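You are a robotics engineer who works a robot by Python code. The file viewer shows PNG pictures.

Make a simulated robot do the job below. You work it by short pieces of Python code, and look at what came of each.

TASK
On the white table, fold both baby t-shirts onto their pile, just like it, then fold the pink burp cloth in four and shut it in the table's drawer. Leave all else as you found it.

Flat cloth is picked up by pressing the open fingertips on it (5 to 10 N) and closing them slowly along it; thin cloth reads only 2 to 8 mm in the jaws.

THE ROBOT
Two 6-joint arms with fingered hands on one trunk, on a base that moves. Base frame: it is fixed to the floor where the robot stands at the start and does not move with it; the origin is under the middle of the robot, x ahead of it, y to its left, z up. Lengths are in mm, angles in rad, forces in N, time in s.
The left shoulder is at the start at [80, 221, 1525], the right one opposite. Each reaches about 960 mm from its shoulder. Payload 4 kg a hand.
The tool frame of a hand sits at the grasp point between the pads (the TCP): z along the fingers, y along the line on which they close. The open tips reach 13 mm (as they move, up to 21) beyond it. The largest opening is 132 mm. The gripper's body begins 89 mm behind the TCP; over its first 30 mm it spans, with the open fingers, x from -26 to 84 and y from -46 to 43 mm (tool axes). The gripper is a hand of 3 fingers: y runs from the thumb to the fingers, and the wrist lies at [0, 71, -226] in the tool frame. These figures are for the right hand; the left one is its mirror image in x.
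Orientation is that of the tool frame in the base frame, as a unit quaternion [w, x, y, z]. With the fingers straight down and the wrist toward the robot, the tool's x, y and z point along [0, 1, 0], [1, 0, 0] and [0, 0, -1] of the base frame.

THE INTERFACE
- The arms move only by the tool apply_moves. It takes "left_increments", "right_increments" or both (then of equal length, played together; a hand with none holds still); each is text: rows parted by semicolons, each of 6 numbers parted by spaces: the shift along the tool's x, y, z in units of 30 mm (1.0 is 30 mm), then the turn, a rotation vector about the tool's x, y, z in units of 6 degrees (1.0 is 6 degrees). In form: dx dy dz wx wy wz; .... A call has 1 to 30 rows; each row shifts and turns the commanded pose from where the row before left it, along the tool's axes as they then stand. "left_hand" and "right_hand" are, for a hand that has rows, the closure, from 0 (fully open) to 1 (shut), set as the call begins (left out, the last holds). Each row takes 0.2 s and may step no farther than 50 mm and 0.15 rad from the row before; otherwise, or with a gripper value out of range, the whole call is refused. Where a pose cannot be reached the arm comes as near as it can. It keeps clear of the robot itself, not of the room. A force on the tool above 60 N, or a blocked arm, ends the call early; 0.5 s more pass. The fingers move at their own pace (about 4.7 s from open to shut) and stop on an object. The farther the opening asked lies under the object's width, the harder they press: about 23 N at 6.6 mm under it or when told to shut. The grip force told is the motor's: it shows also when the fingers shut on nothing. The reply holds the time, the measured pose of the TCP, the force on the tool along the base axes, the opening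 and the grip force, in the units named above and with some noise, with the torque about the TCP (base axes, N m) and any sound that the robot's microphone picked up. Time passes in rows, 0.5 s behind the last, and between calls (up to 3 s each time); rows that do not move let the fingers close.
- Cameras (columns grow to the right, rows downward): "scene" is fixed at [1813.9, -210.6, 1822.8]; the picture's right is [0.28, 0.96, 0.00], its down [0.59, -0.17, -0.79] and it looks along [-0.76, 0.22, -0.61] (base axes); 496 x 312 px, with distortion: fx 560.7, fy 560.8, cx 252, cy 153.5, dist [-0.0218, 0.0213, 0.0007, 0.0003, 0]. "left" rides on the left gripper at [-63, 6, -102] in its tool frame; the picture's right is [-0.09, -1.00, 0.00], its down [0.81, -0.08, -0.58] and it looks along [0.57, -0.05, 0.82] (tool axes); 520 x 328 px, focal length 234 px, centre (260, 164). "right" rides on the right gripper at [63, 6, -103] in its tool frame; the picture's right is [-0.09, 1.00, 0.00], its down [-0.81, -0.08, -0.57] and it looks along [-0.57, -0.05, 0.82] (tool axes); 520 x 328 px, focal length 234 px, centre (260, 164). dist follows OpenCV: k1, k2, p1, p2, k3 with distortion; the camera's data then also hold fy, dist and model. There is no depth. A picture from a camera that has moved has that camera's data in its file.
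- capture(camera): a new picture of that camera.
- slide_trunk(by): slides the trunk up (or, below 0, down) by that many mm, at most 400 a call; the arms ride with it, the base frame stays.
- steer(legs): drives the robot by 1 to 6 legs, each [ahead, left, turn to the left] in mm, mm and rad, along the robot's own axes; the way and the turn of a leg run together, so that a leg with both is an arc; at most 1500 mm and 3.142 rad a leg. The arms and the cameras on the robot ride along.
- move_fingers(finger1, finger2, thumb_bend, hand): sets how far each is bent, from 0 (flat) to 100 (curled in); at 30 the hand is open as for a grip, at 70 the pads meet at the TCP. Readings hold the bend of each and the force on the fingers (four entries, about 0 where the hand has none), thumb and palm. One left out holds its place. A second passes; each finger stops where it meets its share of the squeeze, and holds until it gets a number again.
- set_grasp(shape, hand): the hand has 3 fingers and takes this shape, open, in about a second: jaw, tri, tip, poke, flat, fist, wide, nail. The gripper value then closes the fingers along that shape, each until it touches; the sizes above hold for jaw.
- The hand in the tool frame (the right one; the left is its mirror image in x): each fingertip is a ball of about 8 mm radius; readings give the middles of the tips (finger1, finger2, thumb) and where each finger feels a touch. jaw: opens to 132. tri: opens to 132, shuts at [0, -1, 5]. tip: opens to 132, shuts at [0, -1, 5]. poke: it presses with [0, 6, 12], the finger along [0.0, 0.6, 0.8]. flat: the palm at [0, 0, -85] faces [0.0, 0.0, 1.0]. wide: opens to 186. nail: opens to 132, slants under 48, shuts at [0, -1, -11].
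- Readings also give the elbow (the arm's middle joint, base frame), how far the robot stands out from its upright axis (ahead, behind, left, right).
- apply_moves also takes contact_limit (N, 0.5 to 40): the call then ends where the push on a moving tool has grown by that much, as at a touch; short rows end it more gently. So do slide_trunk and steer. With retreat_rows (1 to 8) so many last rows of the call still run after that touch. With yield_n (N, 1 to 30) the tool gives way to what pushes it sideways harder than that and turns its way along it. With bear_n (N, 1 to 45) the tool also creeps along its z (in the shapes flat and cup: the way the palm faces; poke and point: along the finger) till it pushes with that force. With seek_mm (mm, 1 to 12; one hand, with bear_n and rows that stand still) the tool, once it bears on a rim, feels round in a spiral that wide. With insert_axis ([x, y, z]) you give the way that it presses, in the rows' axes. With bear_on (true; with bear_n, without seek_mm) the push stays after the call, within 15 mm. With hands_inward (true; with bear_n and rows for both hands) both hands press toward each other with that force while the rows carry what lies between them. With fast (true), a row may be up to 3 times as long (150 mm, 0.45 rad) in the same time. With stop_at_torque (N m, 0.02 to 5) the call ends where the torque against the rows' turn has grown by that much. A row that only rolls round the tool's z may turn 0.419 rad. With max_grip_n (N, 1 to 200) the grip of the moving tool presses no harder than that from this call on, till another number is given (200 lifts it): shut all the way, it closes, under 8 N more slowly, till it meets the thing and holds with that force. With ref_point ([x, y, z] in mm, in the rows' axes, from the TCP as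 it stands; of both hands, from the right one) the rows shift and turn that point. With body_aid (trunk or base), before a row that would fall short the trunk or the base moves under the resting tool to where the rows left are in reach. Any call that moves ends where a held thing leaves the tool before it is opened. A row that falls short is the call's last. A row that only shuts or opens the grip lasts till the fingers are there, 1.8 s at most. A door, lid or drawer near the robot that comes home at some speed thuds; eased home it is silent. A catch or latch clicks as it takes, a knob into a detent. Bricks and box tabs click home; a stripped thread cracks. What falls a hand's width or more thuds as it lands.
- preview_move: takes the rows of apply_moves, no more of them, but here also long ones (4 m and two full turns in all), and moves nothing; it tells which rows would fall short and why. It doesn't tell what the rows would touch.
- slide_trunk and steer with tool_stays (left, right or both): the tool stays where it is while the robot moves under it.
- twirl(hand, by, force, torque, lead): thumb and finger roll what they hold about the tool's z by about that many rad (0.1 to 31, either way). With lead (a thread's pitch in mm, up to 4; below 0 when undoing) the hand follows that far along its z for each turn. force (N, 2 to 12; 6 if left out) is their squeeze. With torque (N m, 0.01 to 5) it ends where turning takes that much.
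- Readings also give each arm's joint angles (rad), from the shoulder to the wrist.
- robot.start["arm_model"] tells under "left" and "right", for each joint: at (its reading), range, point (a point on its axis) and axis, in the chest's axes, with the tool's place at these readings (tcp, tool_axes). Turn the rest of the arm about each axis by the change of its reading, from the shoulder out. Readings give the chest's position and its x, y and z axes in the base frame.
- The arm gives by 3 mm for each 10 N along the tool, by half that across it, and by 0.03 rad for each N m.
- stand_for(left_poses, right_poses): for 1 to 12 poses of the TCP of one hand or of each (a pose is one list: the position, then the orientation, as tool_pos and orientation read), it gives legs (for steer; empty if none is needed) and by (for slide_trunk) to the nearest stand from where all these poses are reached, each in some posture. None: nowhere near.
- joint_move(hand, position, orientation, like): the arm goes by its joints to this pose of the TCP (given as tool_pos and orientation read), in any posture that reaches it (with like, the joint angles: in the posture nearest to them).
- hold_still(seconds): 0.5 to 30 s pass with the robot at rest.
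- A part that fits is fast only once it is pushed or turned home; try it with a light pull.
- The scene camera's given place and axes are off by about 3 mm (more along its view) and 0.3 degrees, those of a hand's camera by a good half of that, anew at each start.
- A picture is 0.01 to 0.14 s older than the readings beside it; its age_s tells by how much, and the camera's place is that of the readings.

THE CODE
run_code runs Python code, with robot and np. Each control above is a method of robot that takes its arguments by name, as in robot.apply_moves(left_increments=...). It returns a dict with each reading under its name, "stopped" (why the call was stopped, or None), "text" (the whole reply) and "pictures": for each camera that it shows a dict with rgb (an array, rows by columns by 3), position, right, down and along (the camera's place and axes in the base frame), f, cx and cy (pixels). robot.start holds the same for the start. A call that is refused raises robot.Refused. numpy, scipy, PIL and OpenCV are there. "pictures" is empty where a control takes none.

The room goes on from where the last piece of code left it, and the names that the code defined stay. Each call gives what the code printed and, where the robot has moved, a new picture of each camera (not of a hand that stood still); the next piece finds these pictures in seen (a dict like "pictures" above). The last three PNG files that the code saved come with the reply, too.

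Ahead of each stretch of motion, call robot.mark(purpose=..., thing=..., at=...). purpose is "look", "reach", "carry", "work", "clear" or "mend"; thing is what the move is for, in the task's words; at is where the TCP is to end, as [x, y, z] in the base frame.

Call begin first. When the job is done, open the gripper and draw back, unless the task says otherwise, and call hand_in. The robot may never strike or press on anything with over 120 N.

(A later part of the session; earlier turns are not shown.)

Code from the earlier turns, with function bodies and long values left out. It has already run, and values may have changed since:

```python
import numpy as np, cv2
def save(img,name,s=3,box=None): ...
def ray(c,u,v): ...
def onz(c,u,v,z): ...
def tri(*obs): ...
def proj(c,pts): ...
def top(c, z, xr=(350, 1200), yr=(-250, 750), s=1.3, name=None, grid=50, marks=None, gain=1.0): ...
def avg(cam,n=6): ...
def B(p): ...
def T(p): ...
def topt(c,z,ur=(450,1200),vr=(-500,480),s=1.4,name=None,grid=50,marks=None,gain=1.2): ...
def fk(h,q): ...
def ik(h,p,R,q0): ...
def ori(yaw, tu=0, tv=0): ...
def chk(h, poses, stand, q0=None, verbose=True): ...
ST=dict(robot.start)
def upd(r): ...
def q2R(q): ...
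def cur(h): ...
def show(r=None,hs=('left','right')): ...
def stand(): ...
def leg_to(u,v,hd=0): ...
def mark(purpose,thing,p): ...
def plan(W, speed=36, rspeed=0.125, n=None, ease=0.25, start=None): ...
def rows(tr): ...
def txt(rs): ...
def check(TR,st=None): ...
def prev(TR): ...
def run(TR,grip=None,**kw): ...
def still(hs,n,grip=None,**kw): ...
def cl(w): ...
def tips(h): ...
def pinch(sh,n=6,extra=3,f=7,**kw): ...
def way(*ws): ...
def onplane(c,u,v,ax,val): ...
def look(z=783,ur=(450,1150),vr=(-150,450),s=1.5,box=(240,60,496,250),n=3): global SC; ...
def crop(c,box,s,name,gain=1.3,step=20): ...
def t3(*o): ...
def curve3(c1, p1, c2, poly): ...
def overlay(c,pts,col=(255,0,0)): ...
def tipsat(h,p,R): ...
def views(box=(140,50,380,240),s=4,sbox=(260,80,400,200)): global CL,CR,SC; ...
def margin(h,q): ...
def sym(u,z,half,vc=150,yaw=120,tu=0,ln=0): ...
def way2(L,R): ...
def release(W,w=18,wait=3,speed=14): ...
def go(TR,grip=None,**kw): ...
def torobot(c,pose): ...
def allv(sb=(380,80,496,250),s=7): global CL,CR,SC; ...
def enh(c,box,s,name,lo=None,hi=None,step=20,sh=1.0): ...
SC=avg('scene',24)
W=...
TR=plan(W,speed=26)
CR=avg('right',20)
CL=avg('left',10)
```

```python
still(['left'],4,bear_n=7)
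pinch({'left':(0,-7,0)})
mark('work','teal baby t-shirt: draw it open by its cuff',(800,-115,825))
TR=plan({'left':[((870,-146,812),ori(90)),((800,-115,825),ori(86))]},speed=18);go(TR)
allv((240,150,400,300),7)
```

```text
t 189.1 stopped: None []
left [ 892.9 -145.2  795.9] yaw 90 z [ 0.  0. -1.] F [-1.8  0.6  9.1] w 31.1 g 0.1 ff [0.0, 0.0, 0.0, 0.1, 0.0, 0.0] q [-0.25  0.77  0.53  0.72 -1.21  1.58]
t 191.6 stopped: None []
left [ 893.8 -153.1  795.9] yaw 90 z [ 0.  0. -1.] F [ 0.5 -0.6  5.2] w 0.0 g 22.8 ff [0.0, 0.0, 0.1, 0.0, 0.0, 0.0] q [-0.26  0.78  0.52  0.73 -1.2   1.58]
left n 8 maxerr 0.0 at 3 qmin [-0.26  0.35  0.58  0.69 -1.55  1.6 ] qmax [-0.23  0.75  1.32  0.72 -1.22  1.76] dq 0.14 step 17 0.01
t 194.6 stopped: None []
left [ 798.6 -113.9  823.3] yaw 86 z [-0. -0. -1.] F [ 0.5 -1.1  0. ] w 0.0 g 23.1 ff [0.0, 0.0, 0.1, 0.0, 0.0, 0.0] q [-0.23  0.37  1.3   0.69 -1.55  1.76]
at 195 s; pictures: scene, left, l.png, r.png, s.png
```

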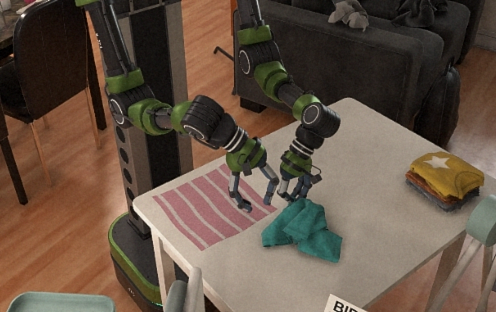

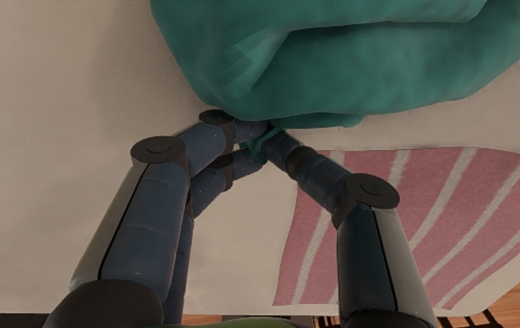

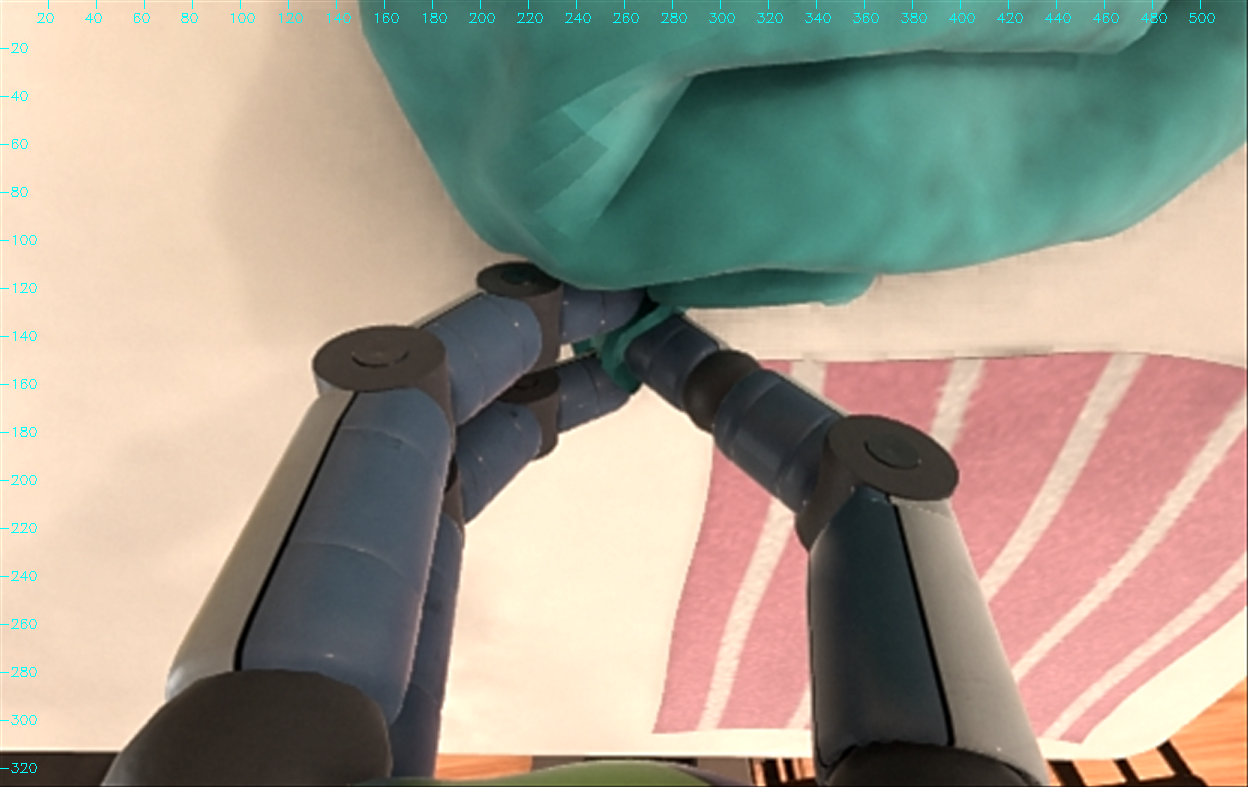

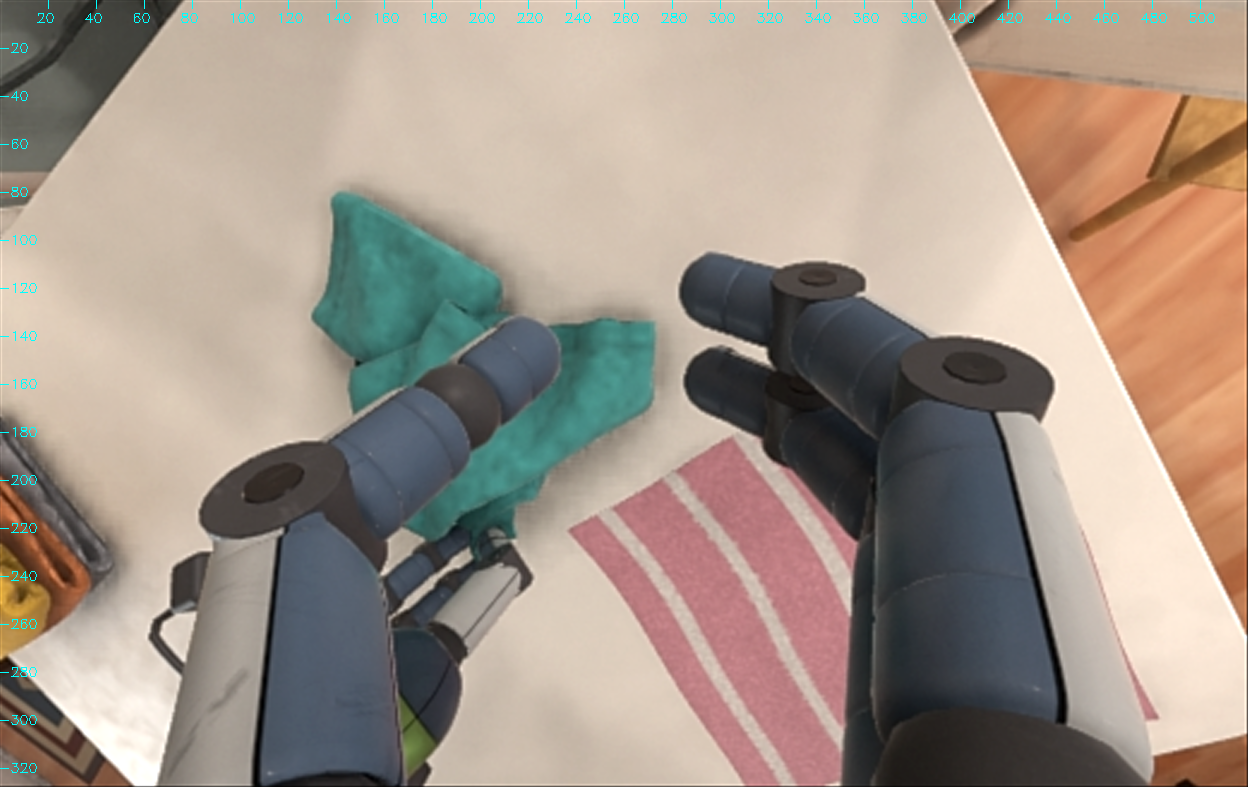

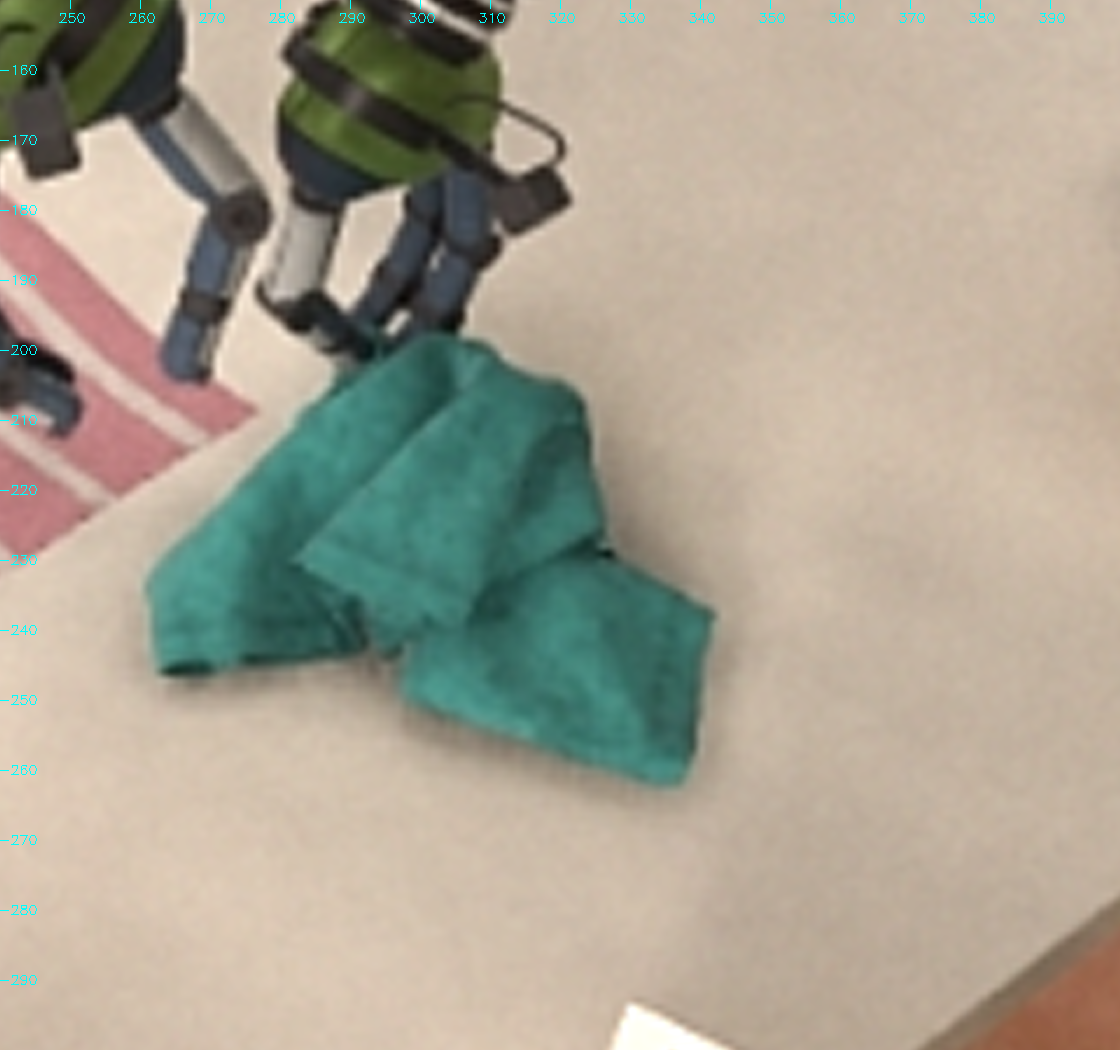

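```python
print('c upper',t3((CR,141,81),(SC,338,261)),'c lower',t3((CR,131,133),(SC,342,237)),'shoulder',t3((CR,209,118),(SC,297,248)),'D',t3((CR,272,134),(SC,263,246)),'A',t3((CR,185,125),(SC,307,239)))
topt(CR,788,(780,1040),(-280,-20),4,'r.png',grid=20,gain=1.6)
st=stand()
for z in (1330,1280,1230):
    s2=(st[0],st[1],z,st[3]);print(z)
    chk('left',[cur('left')],s2,ST['left_joint angles'])
    for y in (-55,-80,-145):
        chk('right',[((930,-200,900),ori(y,10)),((975,-128,794),ori(y))],s2,ST['right_joint angles'])
```

```text
c upper (array([1006., -153.,  785.]), [0.3, 0.3]) c lower (array([961., -95., 793.]), [1.2, 1.2]) shoulder (array([ 916., -207.,  791.]), [0.7, 0.7]) D (array([ 855., -265.,  787.]), [0.2, 0.2]) A (array([ 924., -183.,  812.]), [1.9, 1.9])
1330
left [ 799. -114.  823.] [-0.23  0.37  1.47  0.7  -1.68  1.86] err 0.0
right [ 930 -200  900] [-0.17  0.77  1.03  0.63 -1.89  1.27] err 0.0
right [ 975 -128  794] [-0.25  1.04  0.21  0.65 -1.38  1.05] err 48.0
right [ 930 -200  900] [-0.16  0.67  1.2   0.67 -1.67  1.65] err 0.0
right [ 975 -128  794] [-0.25  1.03  0.21  0.75 -1.17  1.38] err 30.0
right [ 930 -200  900] [-0.24  0.48  1.48  0.22 -1.14  2.74] err 0.0
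right [ 975 -128  794] [-0.31  0.85  0.55  0.27 -0.74  2.72] err 0.0
1280
left [ 799. -114.  823.] [-0.23  0.4   1.57  0.71 -1.78  1.95] err 0.0
right [ 930 -200  900] [-0.17  0.8   1.12  0.66 -1.99  1.35] err 0.0
right [ 975 -128  794] [-0.25  1.11  0.21  0.65 -1.48  1.1 ] err 35.1
right [ 930 -200  900] [-0.16  0.7   1.28  0.68 -1.77  1.72] err 0.0
right [ 975 -128  794] [-0.25  1.1   0.21  0.73 -1.27  1.44] err 16.6
right [ 930 -200  900] [-0.24  0.53  1.55  0.21 -1.27  2.77] err 0.0
right [ 975 -128  794] [-0.31  0.8   0.79  0.23 -0.93  2.79] err 0.0
1230
left [ 799. -114.  823.] [-0.23  0.44  1.65  0.73 -1.88  2.04] err 0.0
right [ 930 -200  900] [-0.17  0.84  1.18  0.69 -2.01  1.43] err 15.8
right [ 975 -128  794] [-0.25  1.18  0.21  0.65 -1.57  1.16] err 24.6
right [ 930 -200  900] [-0.16  0.76  1.34  0.7  -1.85  1.79] err 0.0
right [ 975 -128  794] [-0.24  1.17  0.21  0.71 -1.36  1.5 ] err 5.7
right [ 930 -200  900] [-0.24  0.59  1.61  0.2  -1.38  2.79] err 0.0
right [ 975 -128  794] [-0.31  0.8   0.94  0.21 -1.08  2.82] err 0.0
at 195 s; pictures: r.png
```

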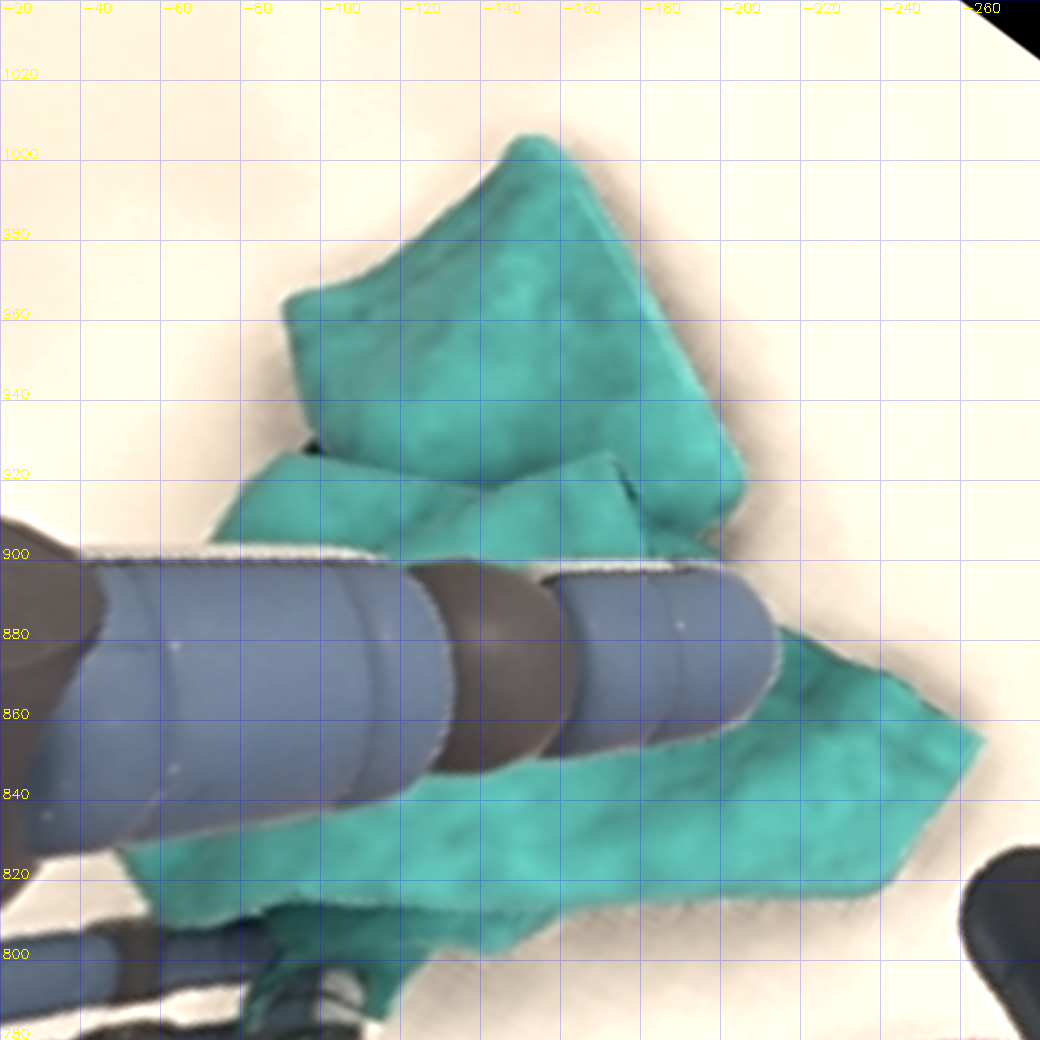

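```python
chk('right',[((935,-145,850),ori(-105,8)),((948,-138,794),ori(-105,7))],stand(),ST['right_joint angles'])
mark('reach','teal baby t-shirt: far cuff',(942,-142,835))
W=way2([((784,-107,824),ori(86)),((770,-100,825),ori(86))],[((925,-190,915),ori(-110,12)),((942,-142,835),ori(-105,7))])
TR=plan(W,speed=30);go(TR,{'right':cl(32)})
CR=avg('right',4);SC=avg('scene',4)
crop(CR,(100,40,420,260),3.6,'r.png',1.5);topt(CR,789,(860,1020),(-220,-60),6,'top.png',grid=20,gain=1.6);crop(SC,(240,150,400,300),7,'s.png',step=10);print(np.round(tips('right')))
```

```text
right [ 935 -145  850] [-0.26  0.64  0.92  0.62 -1.12  1.9 ] err 0.0
right [ 948 -138  794] [-0.26  0.86  0.34  0.78 -0.85  1.64] err 0.0
left n 10 maxerr 0.0 at 8 qmin [-0.23  0.26  1.31  0.69 -1.59  1.76] qmax [-0.22  0.35  1.45  0.69 -1.55  1.77] dq 0.02 step 5 0.00
right n 10 maxerr 0.0 at 5 qmin [-0.26  0.24  0.77  0.56 -1.34  1.86] qmax [-0.02  0.7   1.82  0.65 -1.06  2.11] dq 0.16 step 29 0.05
t 198.3 stopped: None []
left [770.7 -99.  824.8] yaw 86 z [-0. -0. -1.] F [-0.2 -0.7 -0.3] w 0.0 g 23.2 ff [0.0, 0.0, 0.0, 0.1, 0.0, 0.1] q [-0.22  0.28  1.43  0.69 -1.6   1.76]
right [ 941.9 -141.7  834.7] yaw -105 z [ 0.12  0.   -0.99] F [-0.3  0.   0.5] w 32.9 g 0.1 ff [0.0, 0.1, 0.1, 0.1, 0.0, 0.0] q [-0.26  0.72  0.75  0.65 -1.06  1.84]
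[[ 947. -169.  830.]
 [ 925. -162.  827.]
 [ 948. -118.  831.]]
at 198 s; pictures: scene, right, left, r.png, top.png, s.png
```

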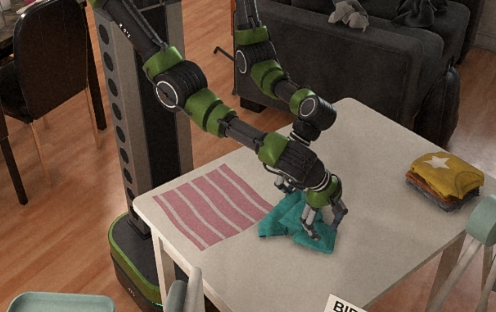

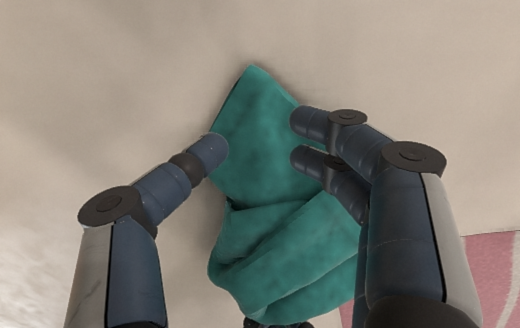

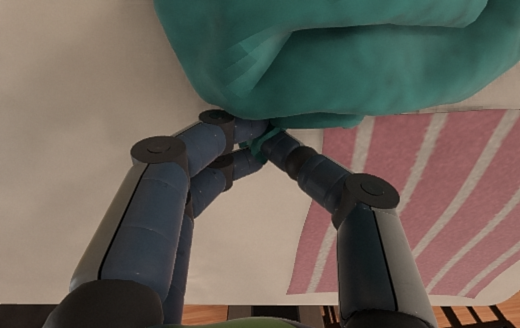

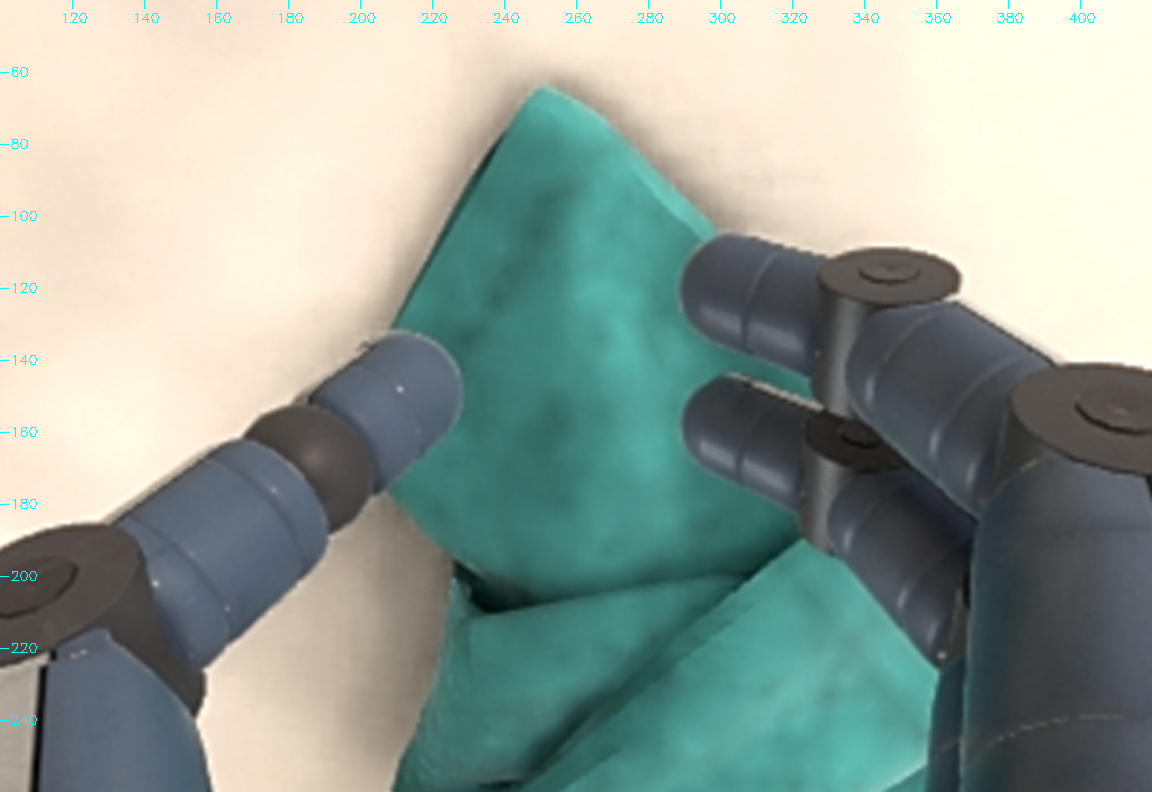

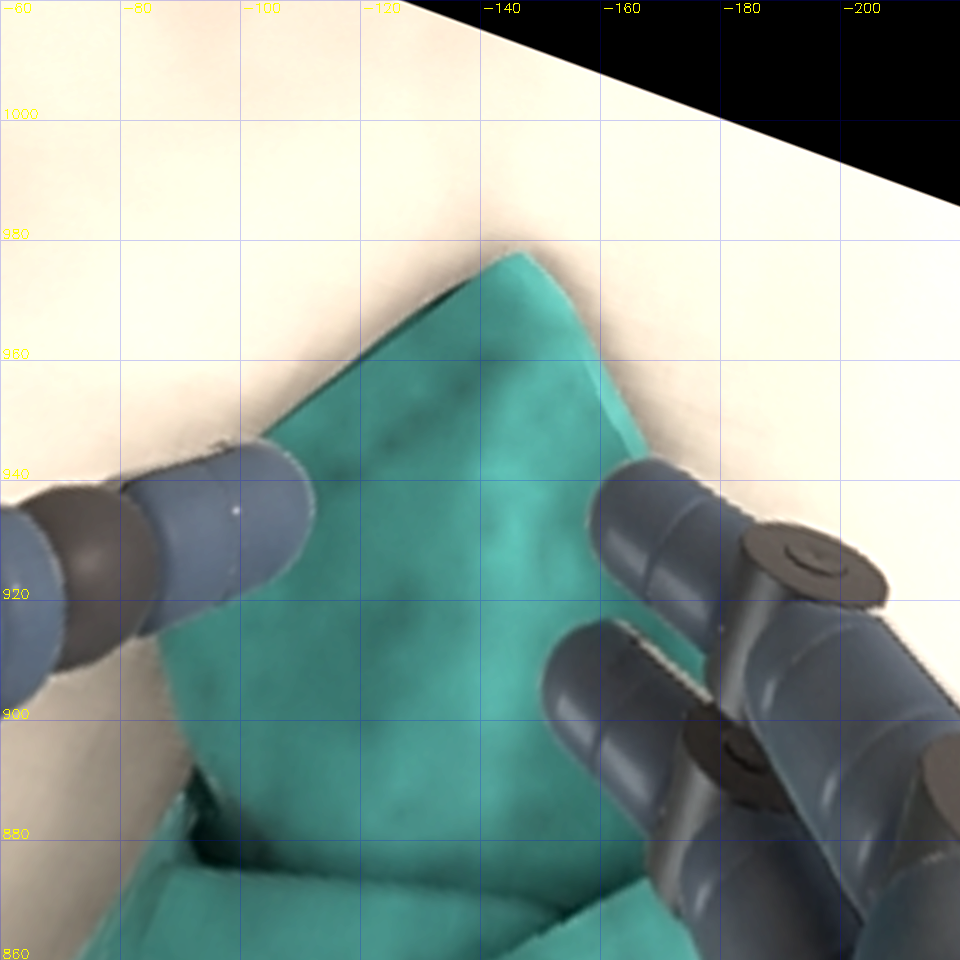

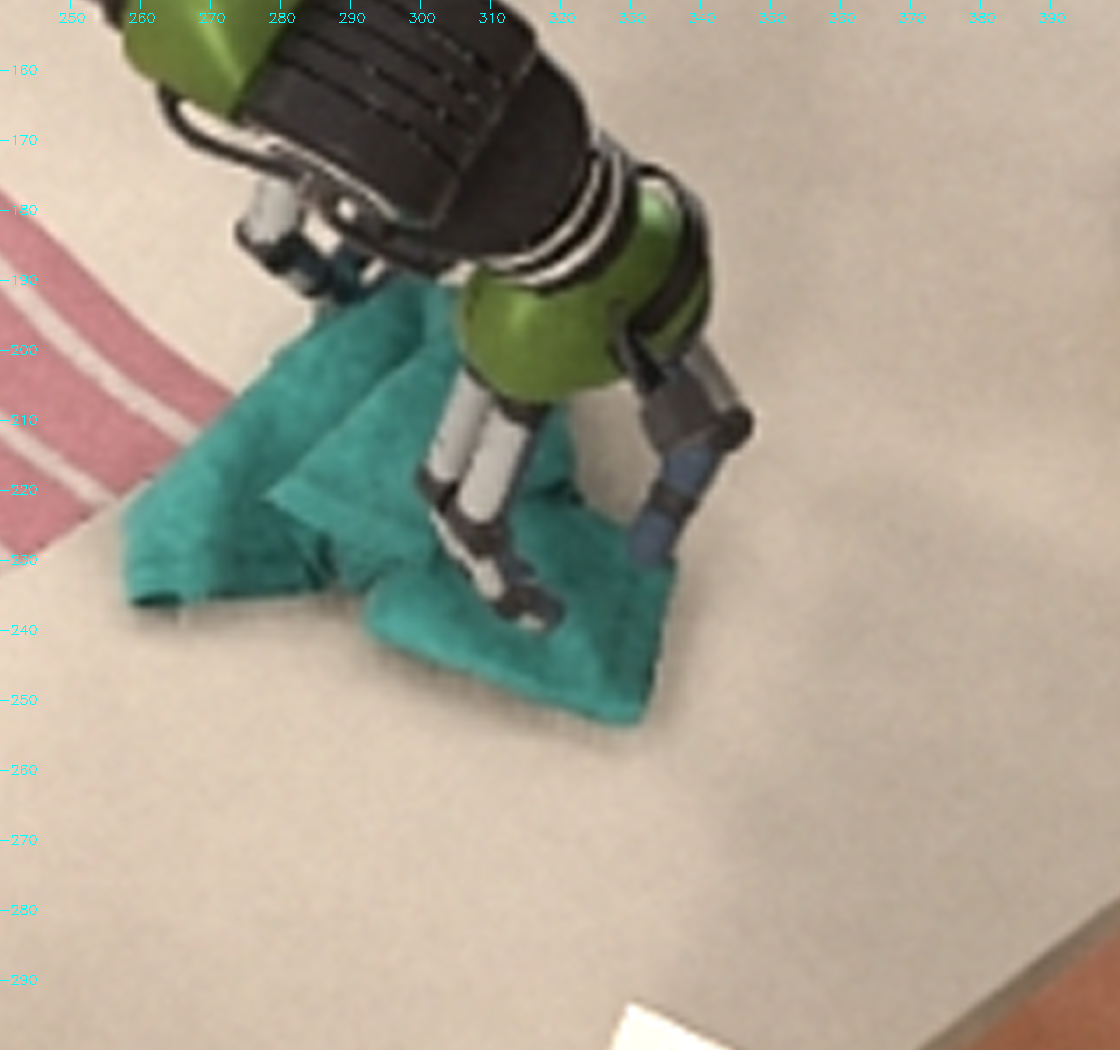

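```python
TR=plan({'right':[((944,-140,800),ori(-105,6,-2))]},speed=16);go(TR)
still(['right'],4,bear_n=7)
pinch({'right':(0,0,0)})
W=way2([((752,-55,915),ori(86,12)),((700,-5,1020),ori(86,28)),((665,15,1110),ori(86,40))],
       [((955,-92,900),ori(-108,10)),((978,-58,1020),ori(-115,18)),((990,-45,1110),ori(-120,24))])
TRL=plan(W,speed=30);check(TRL);prev(TRL)
CR=avg('right',2);crop(CR,(100,40,420,260),3.6,'r.png',1.5)
```

```text
right n 3 maxerr 0.0 at 2 qmin [-0.27  0.7   0.45  0.65 -1.06  1.74] qmax [-0.26  0.82  0.77  0.69 -0.91  1.85] dq 0.13 step 14 0.02
t 199.7 stopped: None []
right [ 945.5 -139.8  799.4] yaw -105 z [ 0.1  -0.03 -0.99] F [0.2 0.9 0.7] w 32.9 g 0.1 ff [0.0, 0.0, 0.1, 0.0, 0.0, 0.1] q [-0.27  0.9   0.3   0.72 -0.86  1.68]
t 200.5 stopped: None ['right hand out of reach, approached as far as the arm can: row 2 (row 2: the arm is stretched; short by 0.0 mm and 0.0 rad)']
right [ 945.  -139.8  797.6] yaw -105 z [ 0.1  -0.03 -0.99] F [-0.7  0.5  1.7] w 33.2 g 0.0 ff [0.0, 0.0, 0.0, 0.1, 0.0, 0.0] q [-0.27  0.91  0.27  0.74 -0.84  1.66]
t 202.8 stopped: None ['right hand out of reach, approached as far as the arm can: row 1 (row 1: the arm is stretched; short by 0.0 mm and 0.0 rad)']
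right [ 944.6 -140.7  796.8] yaw -105 z [ 0.1  -0.04 -0.99] F [-0.2 -0.   3.8] w 0.0 g 23.0 ff [0.1, 0.0, 0.0, 0.0, 0.0, 0.0] q [-0.27  0.92  0.24  0.75 -0.83  1.65]
left n 14 maxerr 29.1 at 14 qmin [-0.21 -0.08  1.44  0.68 -1.95  1.69] qmax [ 0.11  0.27  2.57  0.89 -1.6   1.77] dq 0.12 step 31 0.07
right n 14 maxerr 0.0 at 6 qmin [-0.44  0.72  0.38  0.26 -1.16  1.71] qmax [-0.27  0.85  1.27  0.7  -0.88  2.42] dq 0.11 step 30 0.04
left hand would fall short: row 12, 13, 14 (row 12: joint 3 at its end (1 is at the shoulder); short by 9.0 mm and 0.017 rad; the last pose is in reach with the trunk moved by 100.0 mm; with body_aid the robot looks for a place from which the rows are in reach)
left fingertips at the last pose, as now bent (base frame): [[618.0, 275.0, 1114.0], [600.0, 269.0, 1098.0], [612.0, 259.0, 1107.0]]
right fingertips at the last pose, as now bent (base frame): [[943.0, 331.0, 1107.0], [921.0, 331.0, 1099.0], [933.0, 346.0, 1107.0]]
at 203 s; pictures: scene, right, r.png
```

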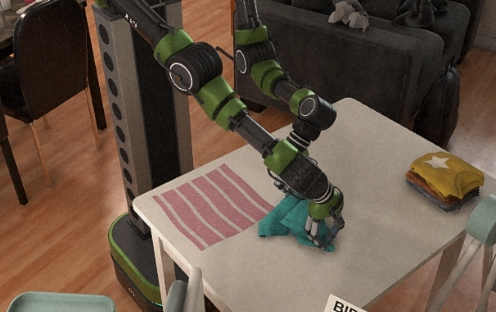

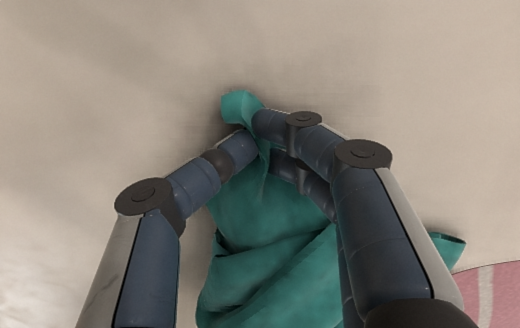

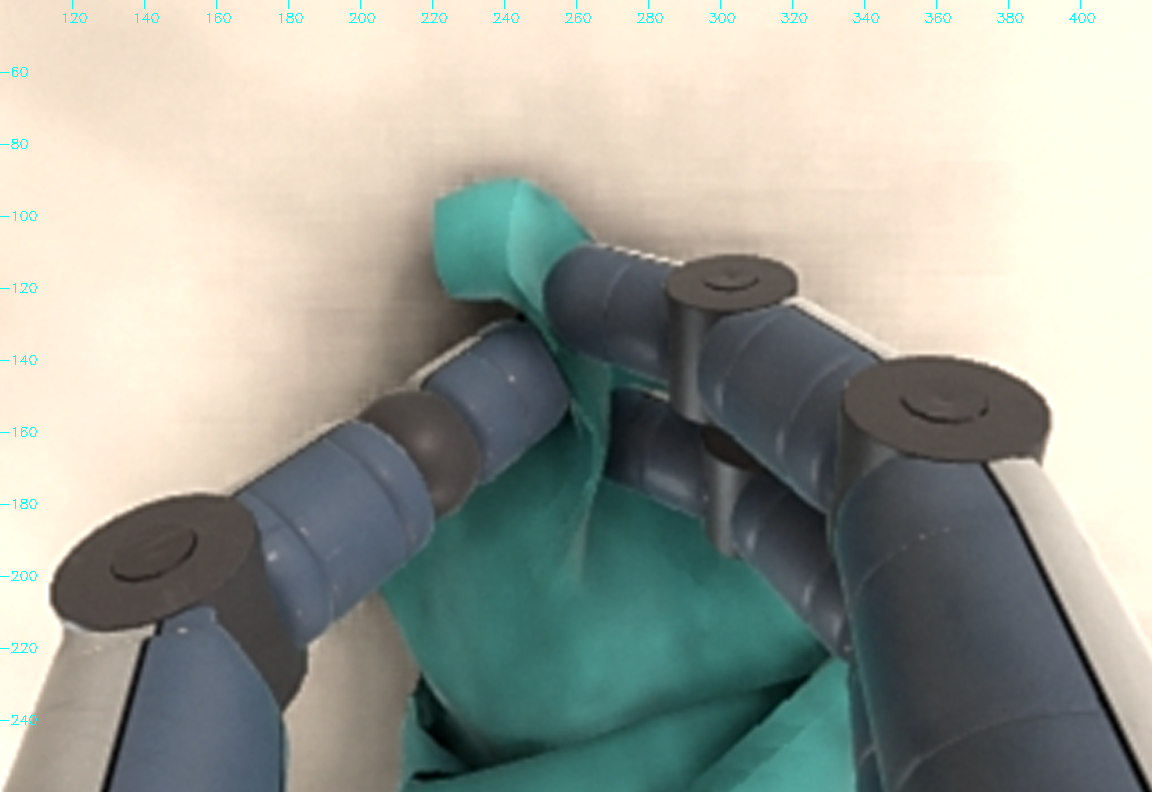

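```python
W=way2([((756,-55,895),ori(86,10)),((712,-5,965),ori(86,22)),((675,20,1010),ori(86,30))],
       [((955,-92,885),ori(-108,10)),((978,-55,960),ori(-115,18)),((990,-35,1010),ori(-120,22))])
mark('work','teal baby t-shirt: lift it open by both cuffs',(990,-35,1120))
r=go(plan(W,speed=26))
if r is not None and not r['stopped']:
    r=upd(robot.slide_trunk(by=110));show(r)
allv((220,40,420,260),5)
```

```text
left n 13 maxerr 0.0 at 6 qmin [-0.21 -0.17  1.44  0.68 -1.8   1.59] qmax [ 0.07  0.27  2.44  0.76 -1.6   1.76] dq 0.10 step 26 0.05
right n 13 maxerr 0.0 at 13 qmin [-0.45  0.72  0.38  0.3  -1.03  1.71] qmax [-0.27  0.85  1.09  0.7  -0.88  2.37] dq 0.11 step 25 0.05
t 206.7 stopped: None []
left [ 674.    18.7 1009.9] yaw 86 z [ 0.5  -0.   -0.87] F [ 2.1  1.1 -0.2] w 0.0 g 22.8 ff [0.0, 0.1, 0.1, 0.0, 0.1, 0.0] q [ 0.06 -0.15  2.44  0.75 -1.79  1.6 ]
right [ 988.4  -35.  1008.7] yaw -118 z [ 0.38  0.   -0.93] F [ 0.   0.3 -0.6] w 0.0 g 23.0 ff [0.0, 0.1, 0.0, 0.1, 0.0, 0.0] q [-0.44  0.77  1.08  0.31 -0.96  2.36]
t 208.8 stopped: None []
left [ 674.4   18.8 1118.9] yaw 86 z [ 0.5  -0.   -0.87] F [2.1 0.4 0.5] w 0.0 g 22.6 ff [0.0, 0.0, 0.0, 0.1, 0.1, 0.0] q [ 0.06 -0.15  2.44  0.75 -1.79  1.6 ]
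right [ 989.1  -35.1 1118.3] yaw -118 z [ 0.38  0.   -0.93] F [ 0.1  0.5 -0.3] w 0.0 g 23.3 ff [0.1, 0.0, 0.0, 0.0, 0.0, 0.0] q [-0.44  0.77  1.08  0.31 -0.96  2.36]
at 210 s; pictures: scene, right, left, l.png, r.png, s.png
```

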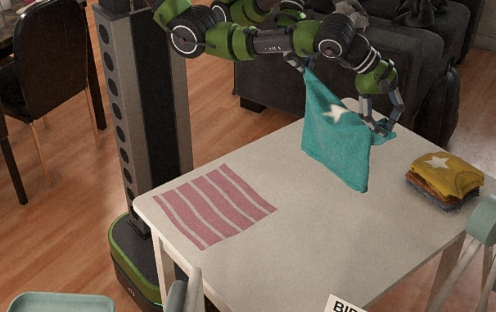

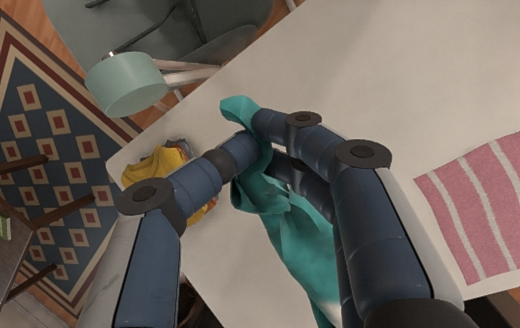

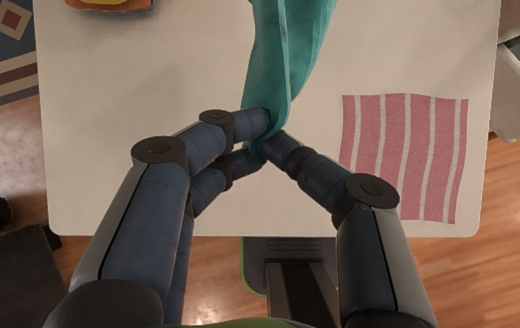

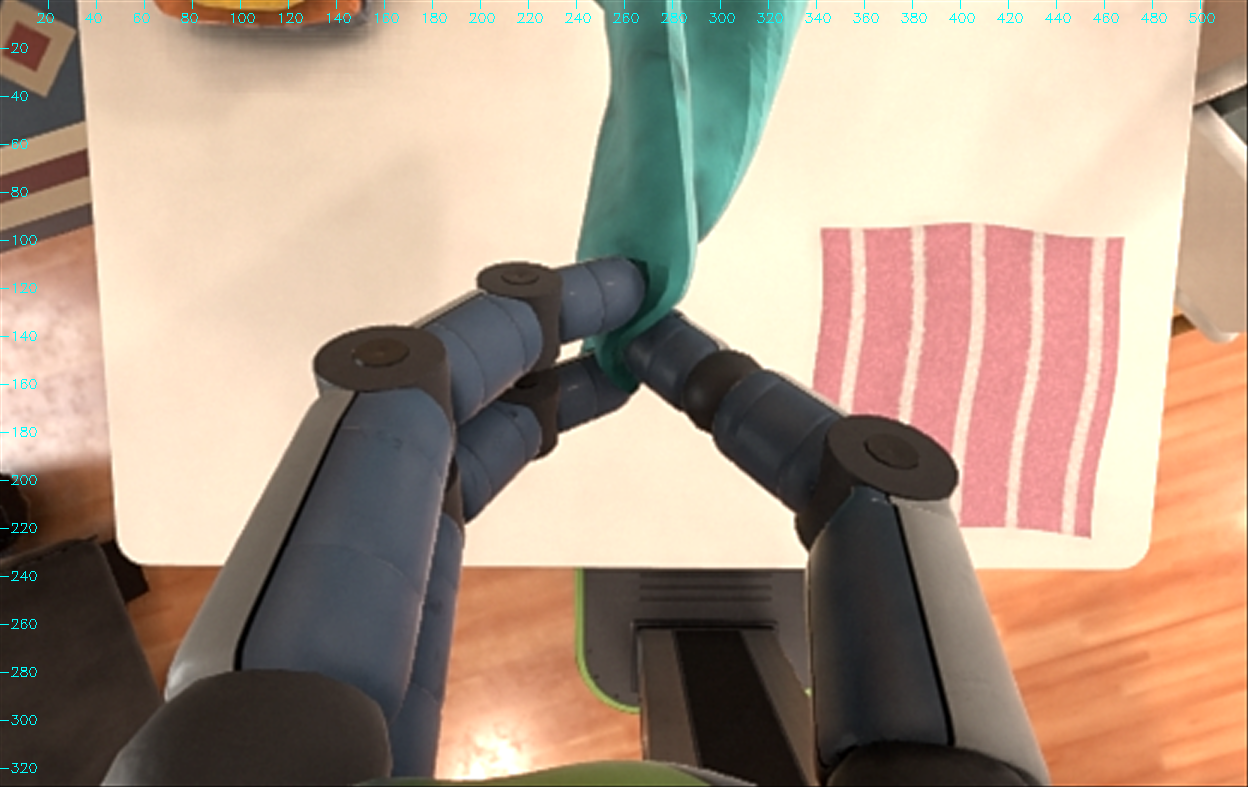

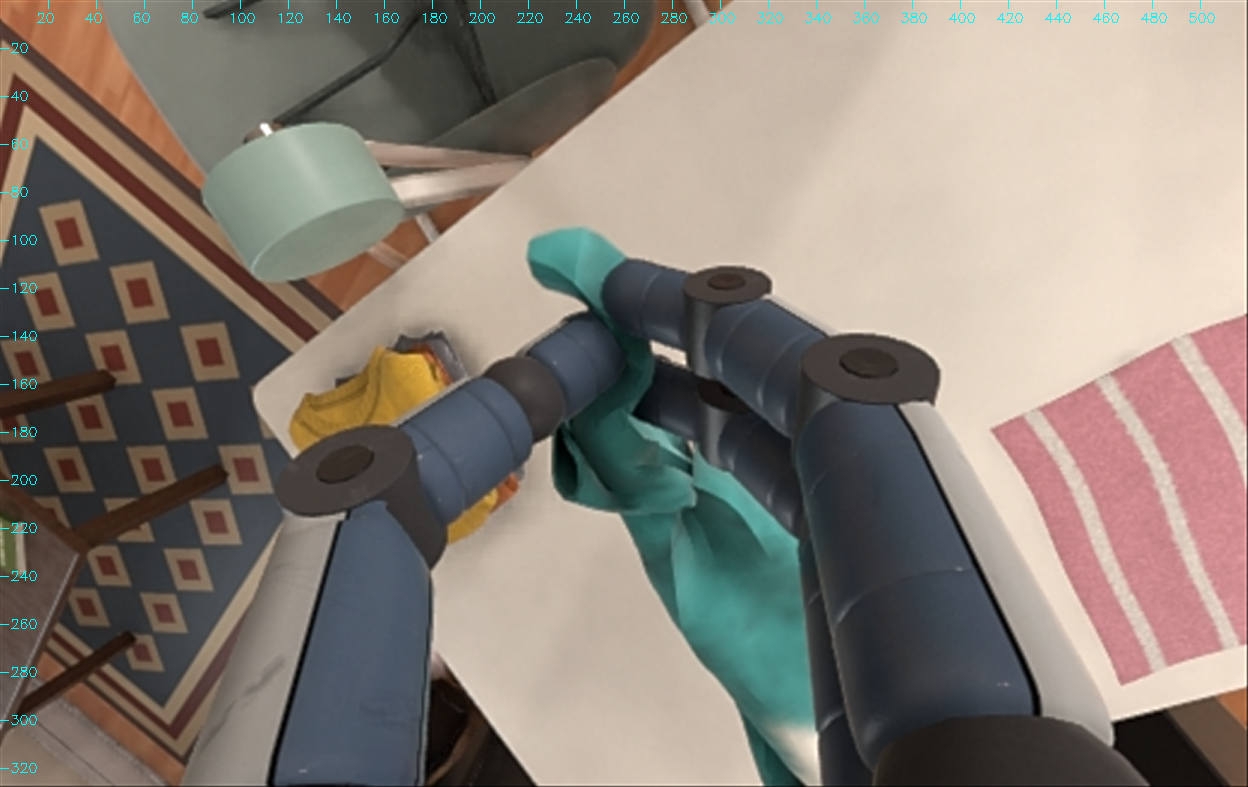

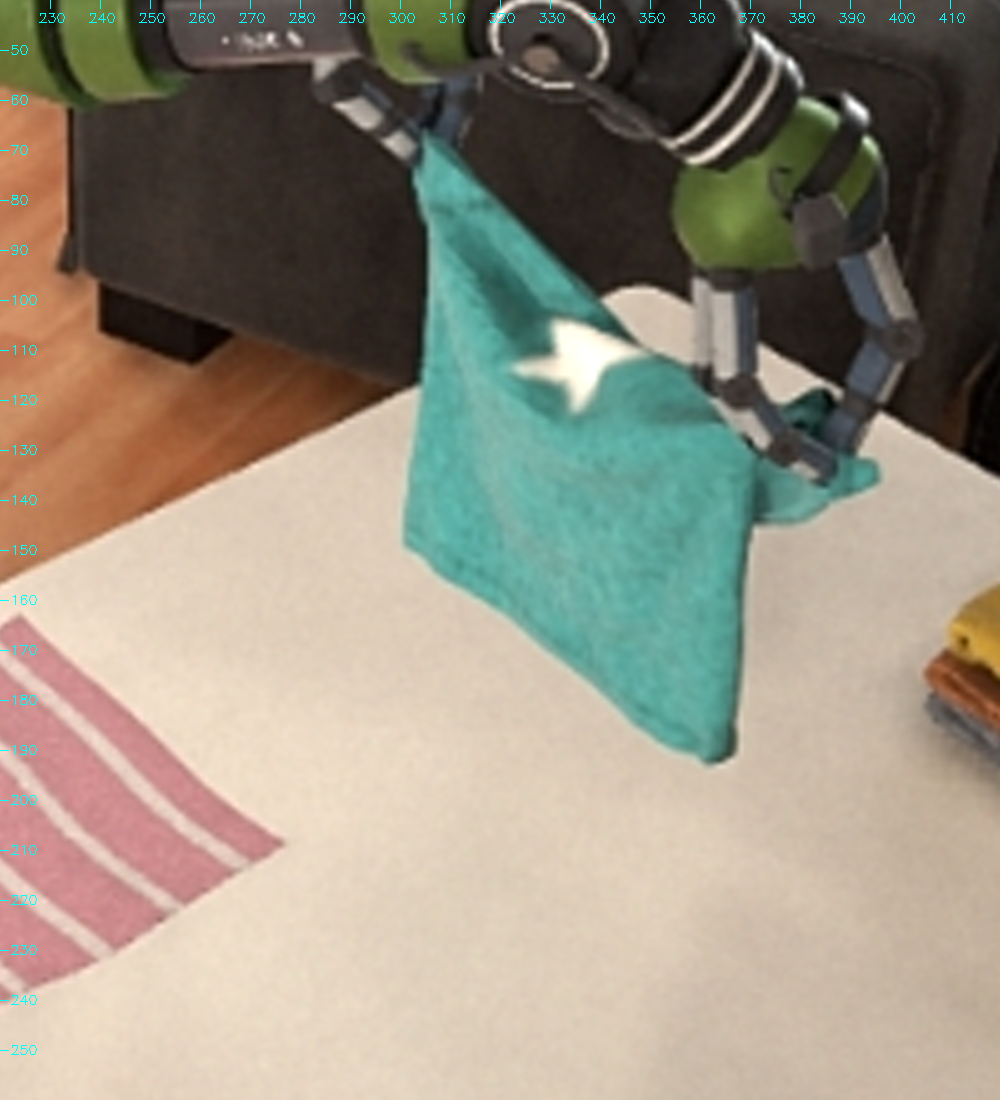

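```python
print([T(onplane(SC,x,y,B([0,0,0]),B([0.17,1,0])*0+B([0.17,1,0]))).round() for x,y in ((300,148),(365,192))] if False else '')
def onv(c,x,y,p0,n):
    o,d=ray(c,x,y);o=T(o);d=T(d);n=np.array(n,float);return o+d*((np.array(p0)-o)@n)/(d@n)
print([onv(SC,x,y,(830,-8,0),(.17,1,0)).round() for x,y in ((300,148),(365,192))])
st=stand();vc=st[1]
def pr(u,v,a,half,z):
    d=np.array([np.cos(np.radians(a)),np.sin(np.radians(a)),0])*half
    return np.array([u,v,z])+d,np.array([u,v,z])-d
L=[];R=[]
for (u,v,a,z,yl,tl,yr,tr) in ((840,-60,148,1112,78,30,-128,22),(848,-115,118,1105,68,28,-138,22),(855,vc,90,1098,60,26,-145,22)):
    pl,prr=pr(u,v,a,162,z);L.append((pl,ori(yl,tl)));R.append((prr,ori(yr,tr)))
TR=plan(way2(L,R),speed=30);check(TR);prev(TR)
print([round(np.linalg.norm(a[0]-b[0])) for a,b in zip(TR['left'],TR['right'])])
```

```text
[array([677.,  18., 855.]), array([961., -30., 910.])]
left n 14 maxerr 0.0 at 9 qmin [-0.01 -0.17  1.76  0.66 -2.    1.22] qmax [ 0.08  0.37  2.44  0.76 -1.8   1.59] dq 0.09 step 25 0.05
right n 14 maxerr 0.0 at 14 qmin [-0.45  0.15  1.09  0.3  -1.16  2.37] qmax [-0.03  0.76  1.97  0.37 -0.96  2.52] dq 0.08 step 30 0.04
every row is in reach
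left fingertips at the last pose, as now bent (base frame): [[799.0, 340.0, 1100.0], [777.0, 342.0, 1091.0], [786.0, 329.0, 1095.0]]
right fingertips at the last pose, as now bent (base frame): [[918.0, 26.0, 1094.0], [898.0, 38.0, 1090.0], [914.0, 43.0, 1098.0]]
[319, 320, 321, 321, 322, 324, 325, 324, 323, 323, 324, 322, 321, 322, 324]
at 213 s; pictures: scene
```

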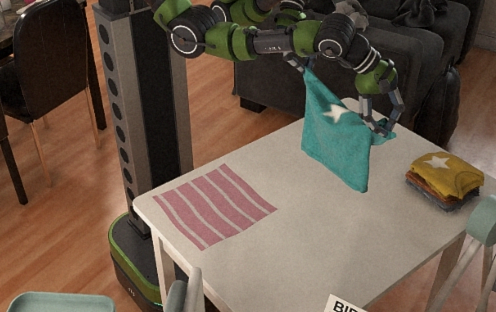

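```python
L=[];R=[]
for (u,v,a,z,dz,yl,tl,yr,tr) in ((840,-60,148,1112,8,80,30,-128,22),(848,-115,118,1106,16,72,30,-138,22),(855,vc,90,1100,22,66,30,-145,22)):
    pl,prr=pr(u,v,a,164,z);L.append((pl+[0,0,dz],ori(yl,tl)));R.append((prr-[0,0,dz],ori(yr,tr)))
mark('carry','teal baby t-shirt to the free part of the table',(855,-29,1078))
r=go(plan(way2(L,R),speed=30))
if r is not None and not r['stopped']:
    r=upd(robot.steer(legs=[leg_to(205,135)]));show(r);print(stand())
allv((280,20,480,240),5)
```

```text
left n 14 maxerr 0.0 at 9 qmin [ 0.   -0.17  1.86  0.68 -1.96  1.3 ] qmax [ 0.09  0.34  2.44  0.76 -1.8   1.59] dq 0.08 step 25 0.03
right n 14 maxerr 0.0 at 7 qmin [-0.45  0.13  1.09  0.3  -1.11  2.37] qmax [-0.03  0.76  1.94  0.39 -0.96  2.49] dq 0.08 step 30 0.04
t 217.5 stopped: None []
left [ 854.3   11.5 1123.3] yaw 69 z [ 0.5   0.01 -0.86] F [ 1.8  1.1 -0.8] w 0.0 g 23.0 ff [0.0, 0.1, 0.0, 0.0, 0.1, 0.0] q [-0.    0.35  1.85  0.67 -1.92  1.31]
right [ 853.4 -317.  1078.7] yaw -143 z [ 0.37 -0.   -0.93] F [0.3 0.7 0. ] w 0.0 g 23.0 ff [0.1, 0.0, 0.0, 0.0, 0.1, 0.0] q [-0.02  0.15  1.93  0.39 -1.12  2.5 ]
t 220.2 stopped: None []
left [ 836.1  299.  1123.2] yaw 69 z [ 0.5   0.   -0.86] F [2.4 0.5 0.4] w 0.0 g 23.5 ff [0.0, 0.0, 0.0, 0.0, 0.0, 0.0] q [-0.    0.36  1.85  0.67 -1.92  1.31]
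right [ 832.4  -29.4 1079. ] yaw -144 z [ 0.37 -0.   -0.93] F [-0.   0.7 -0.4] w 0.0 g 23.1 ff [0.1, 0.0, 0.1, 0.1, 0.0, 0.0] q [-0.02  0.15  1.93  0.39 -1.11  2.49]
(np.float64(200.8269998641976), np.float64(141.7358321863091), 1499.8, np.float64(-0.2119417694109756))
at 220 s; pictures: scene, right, left, l.png, r.png, s.png
```

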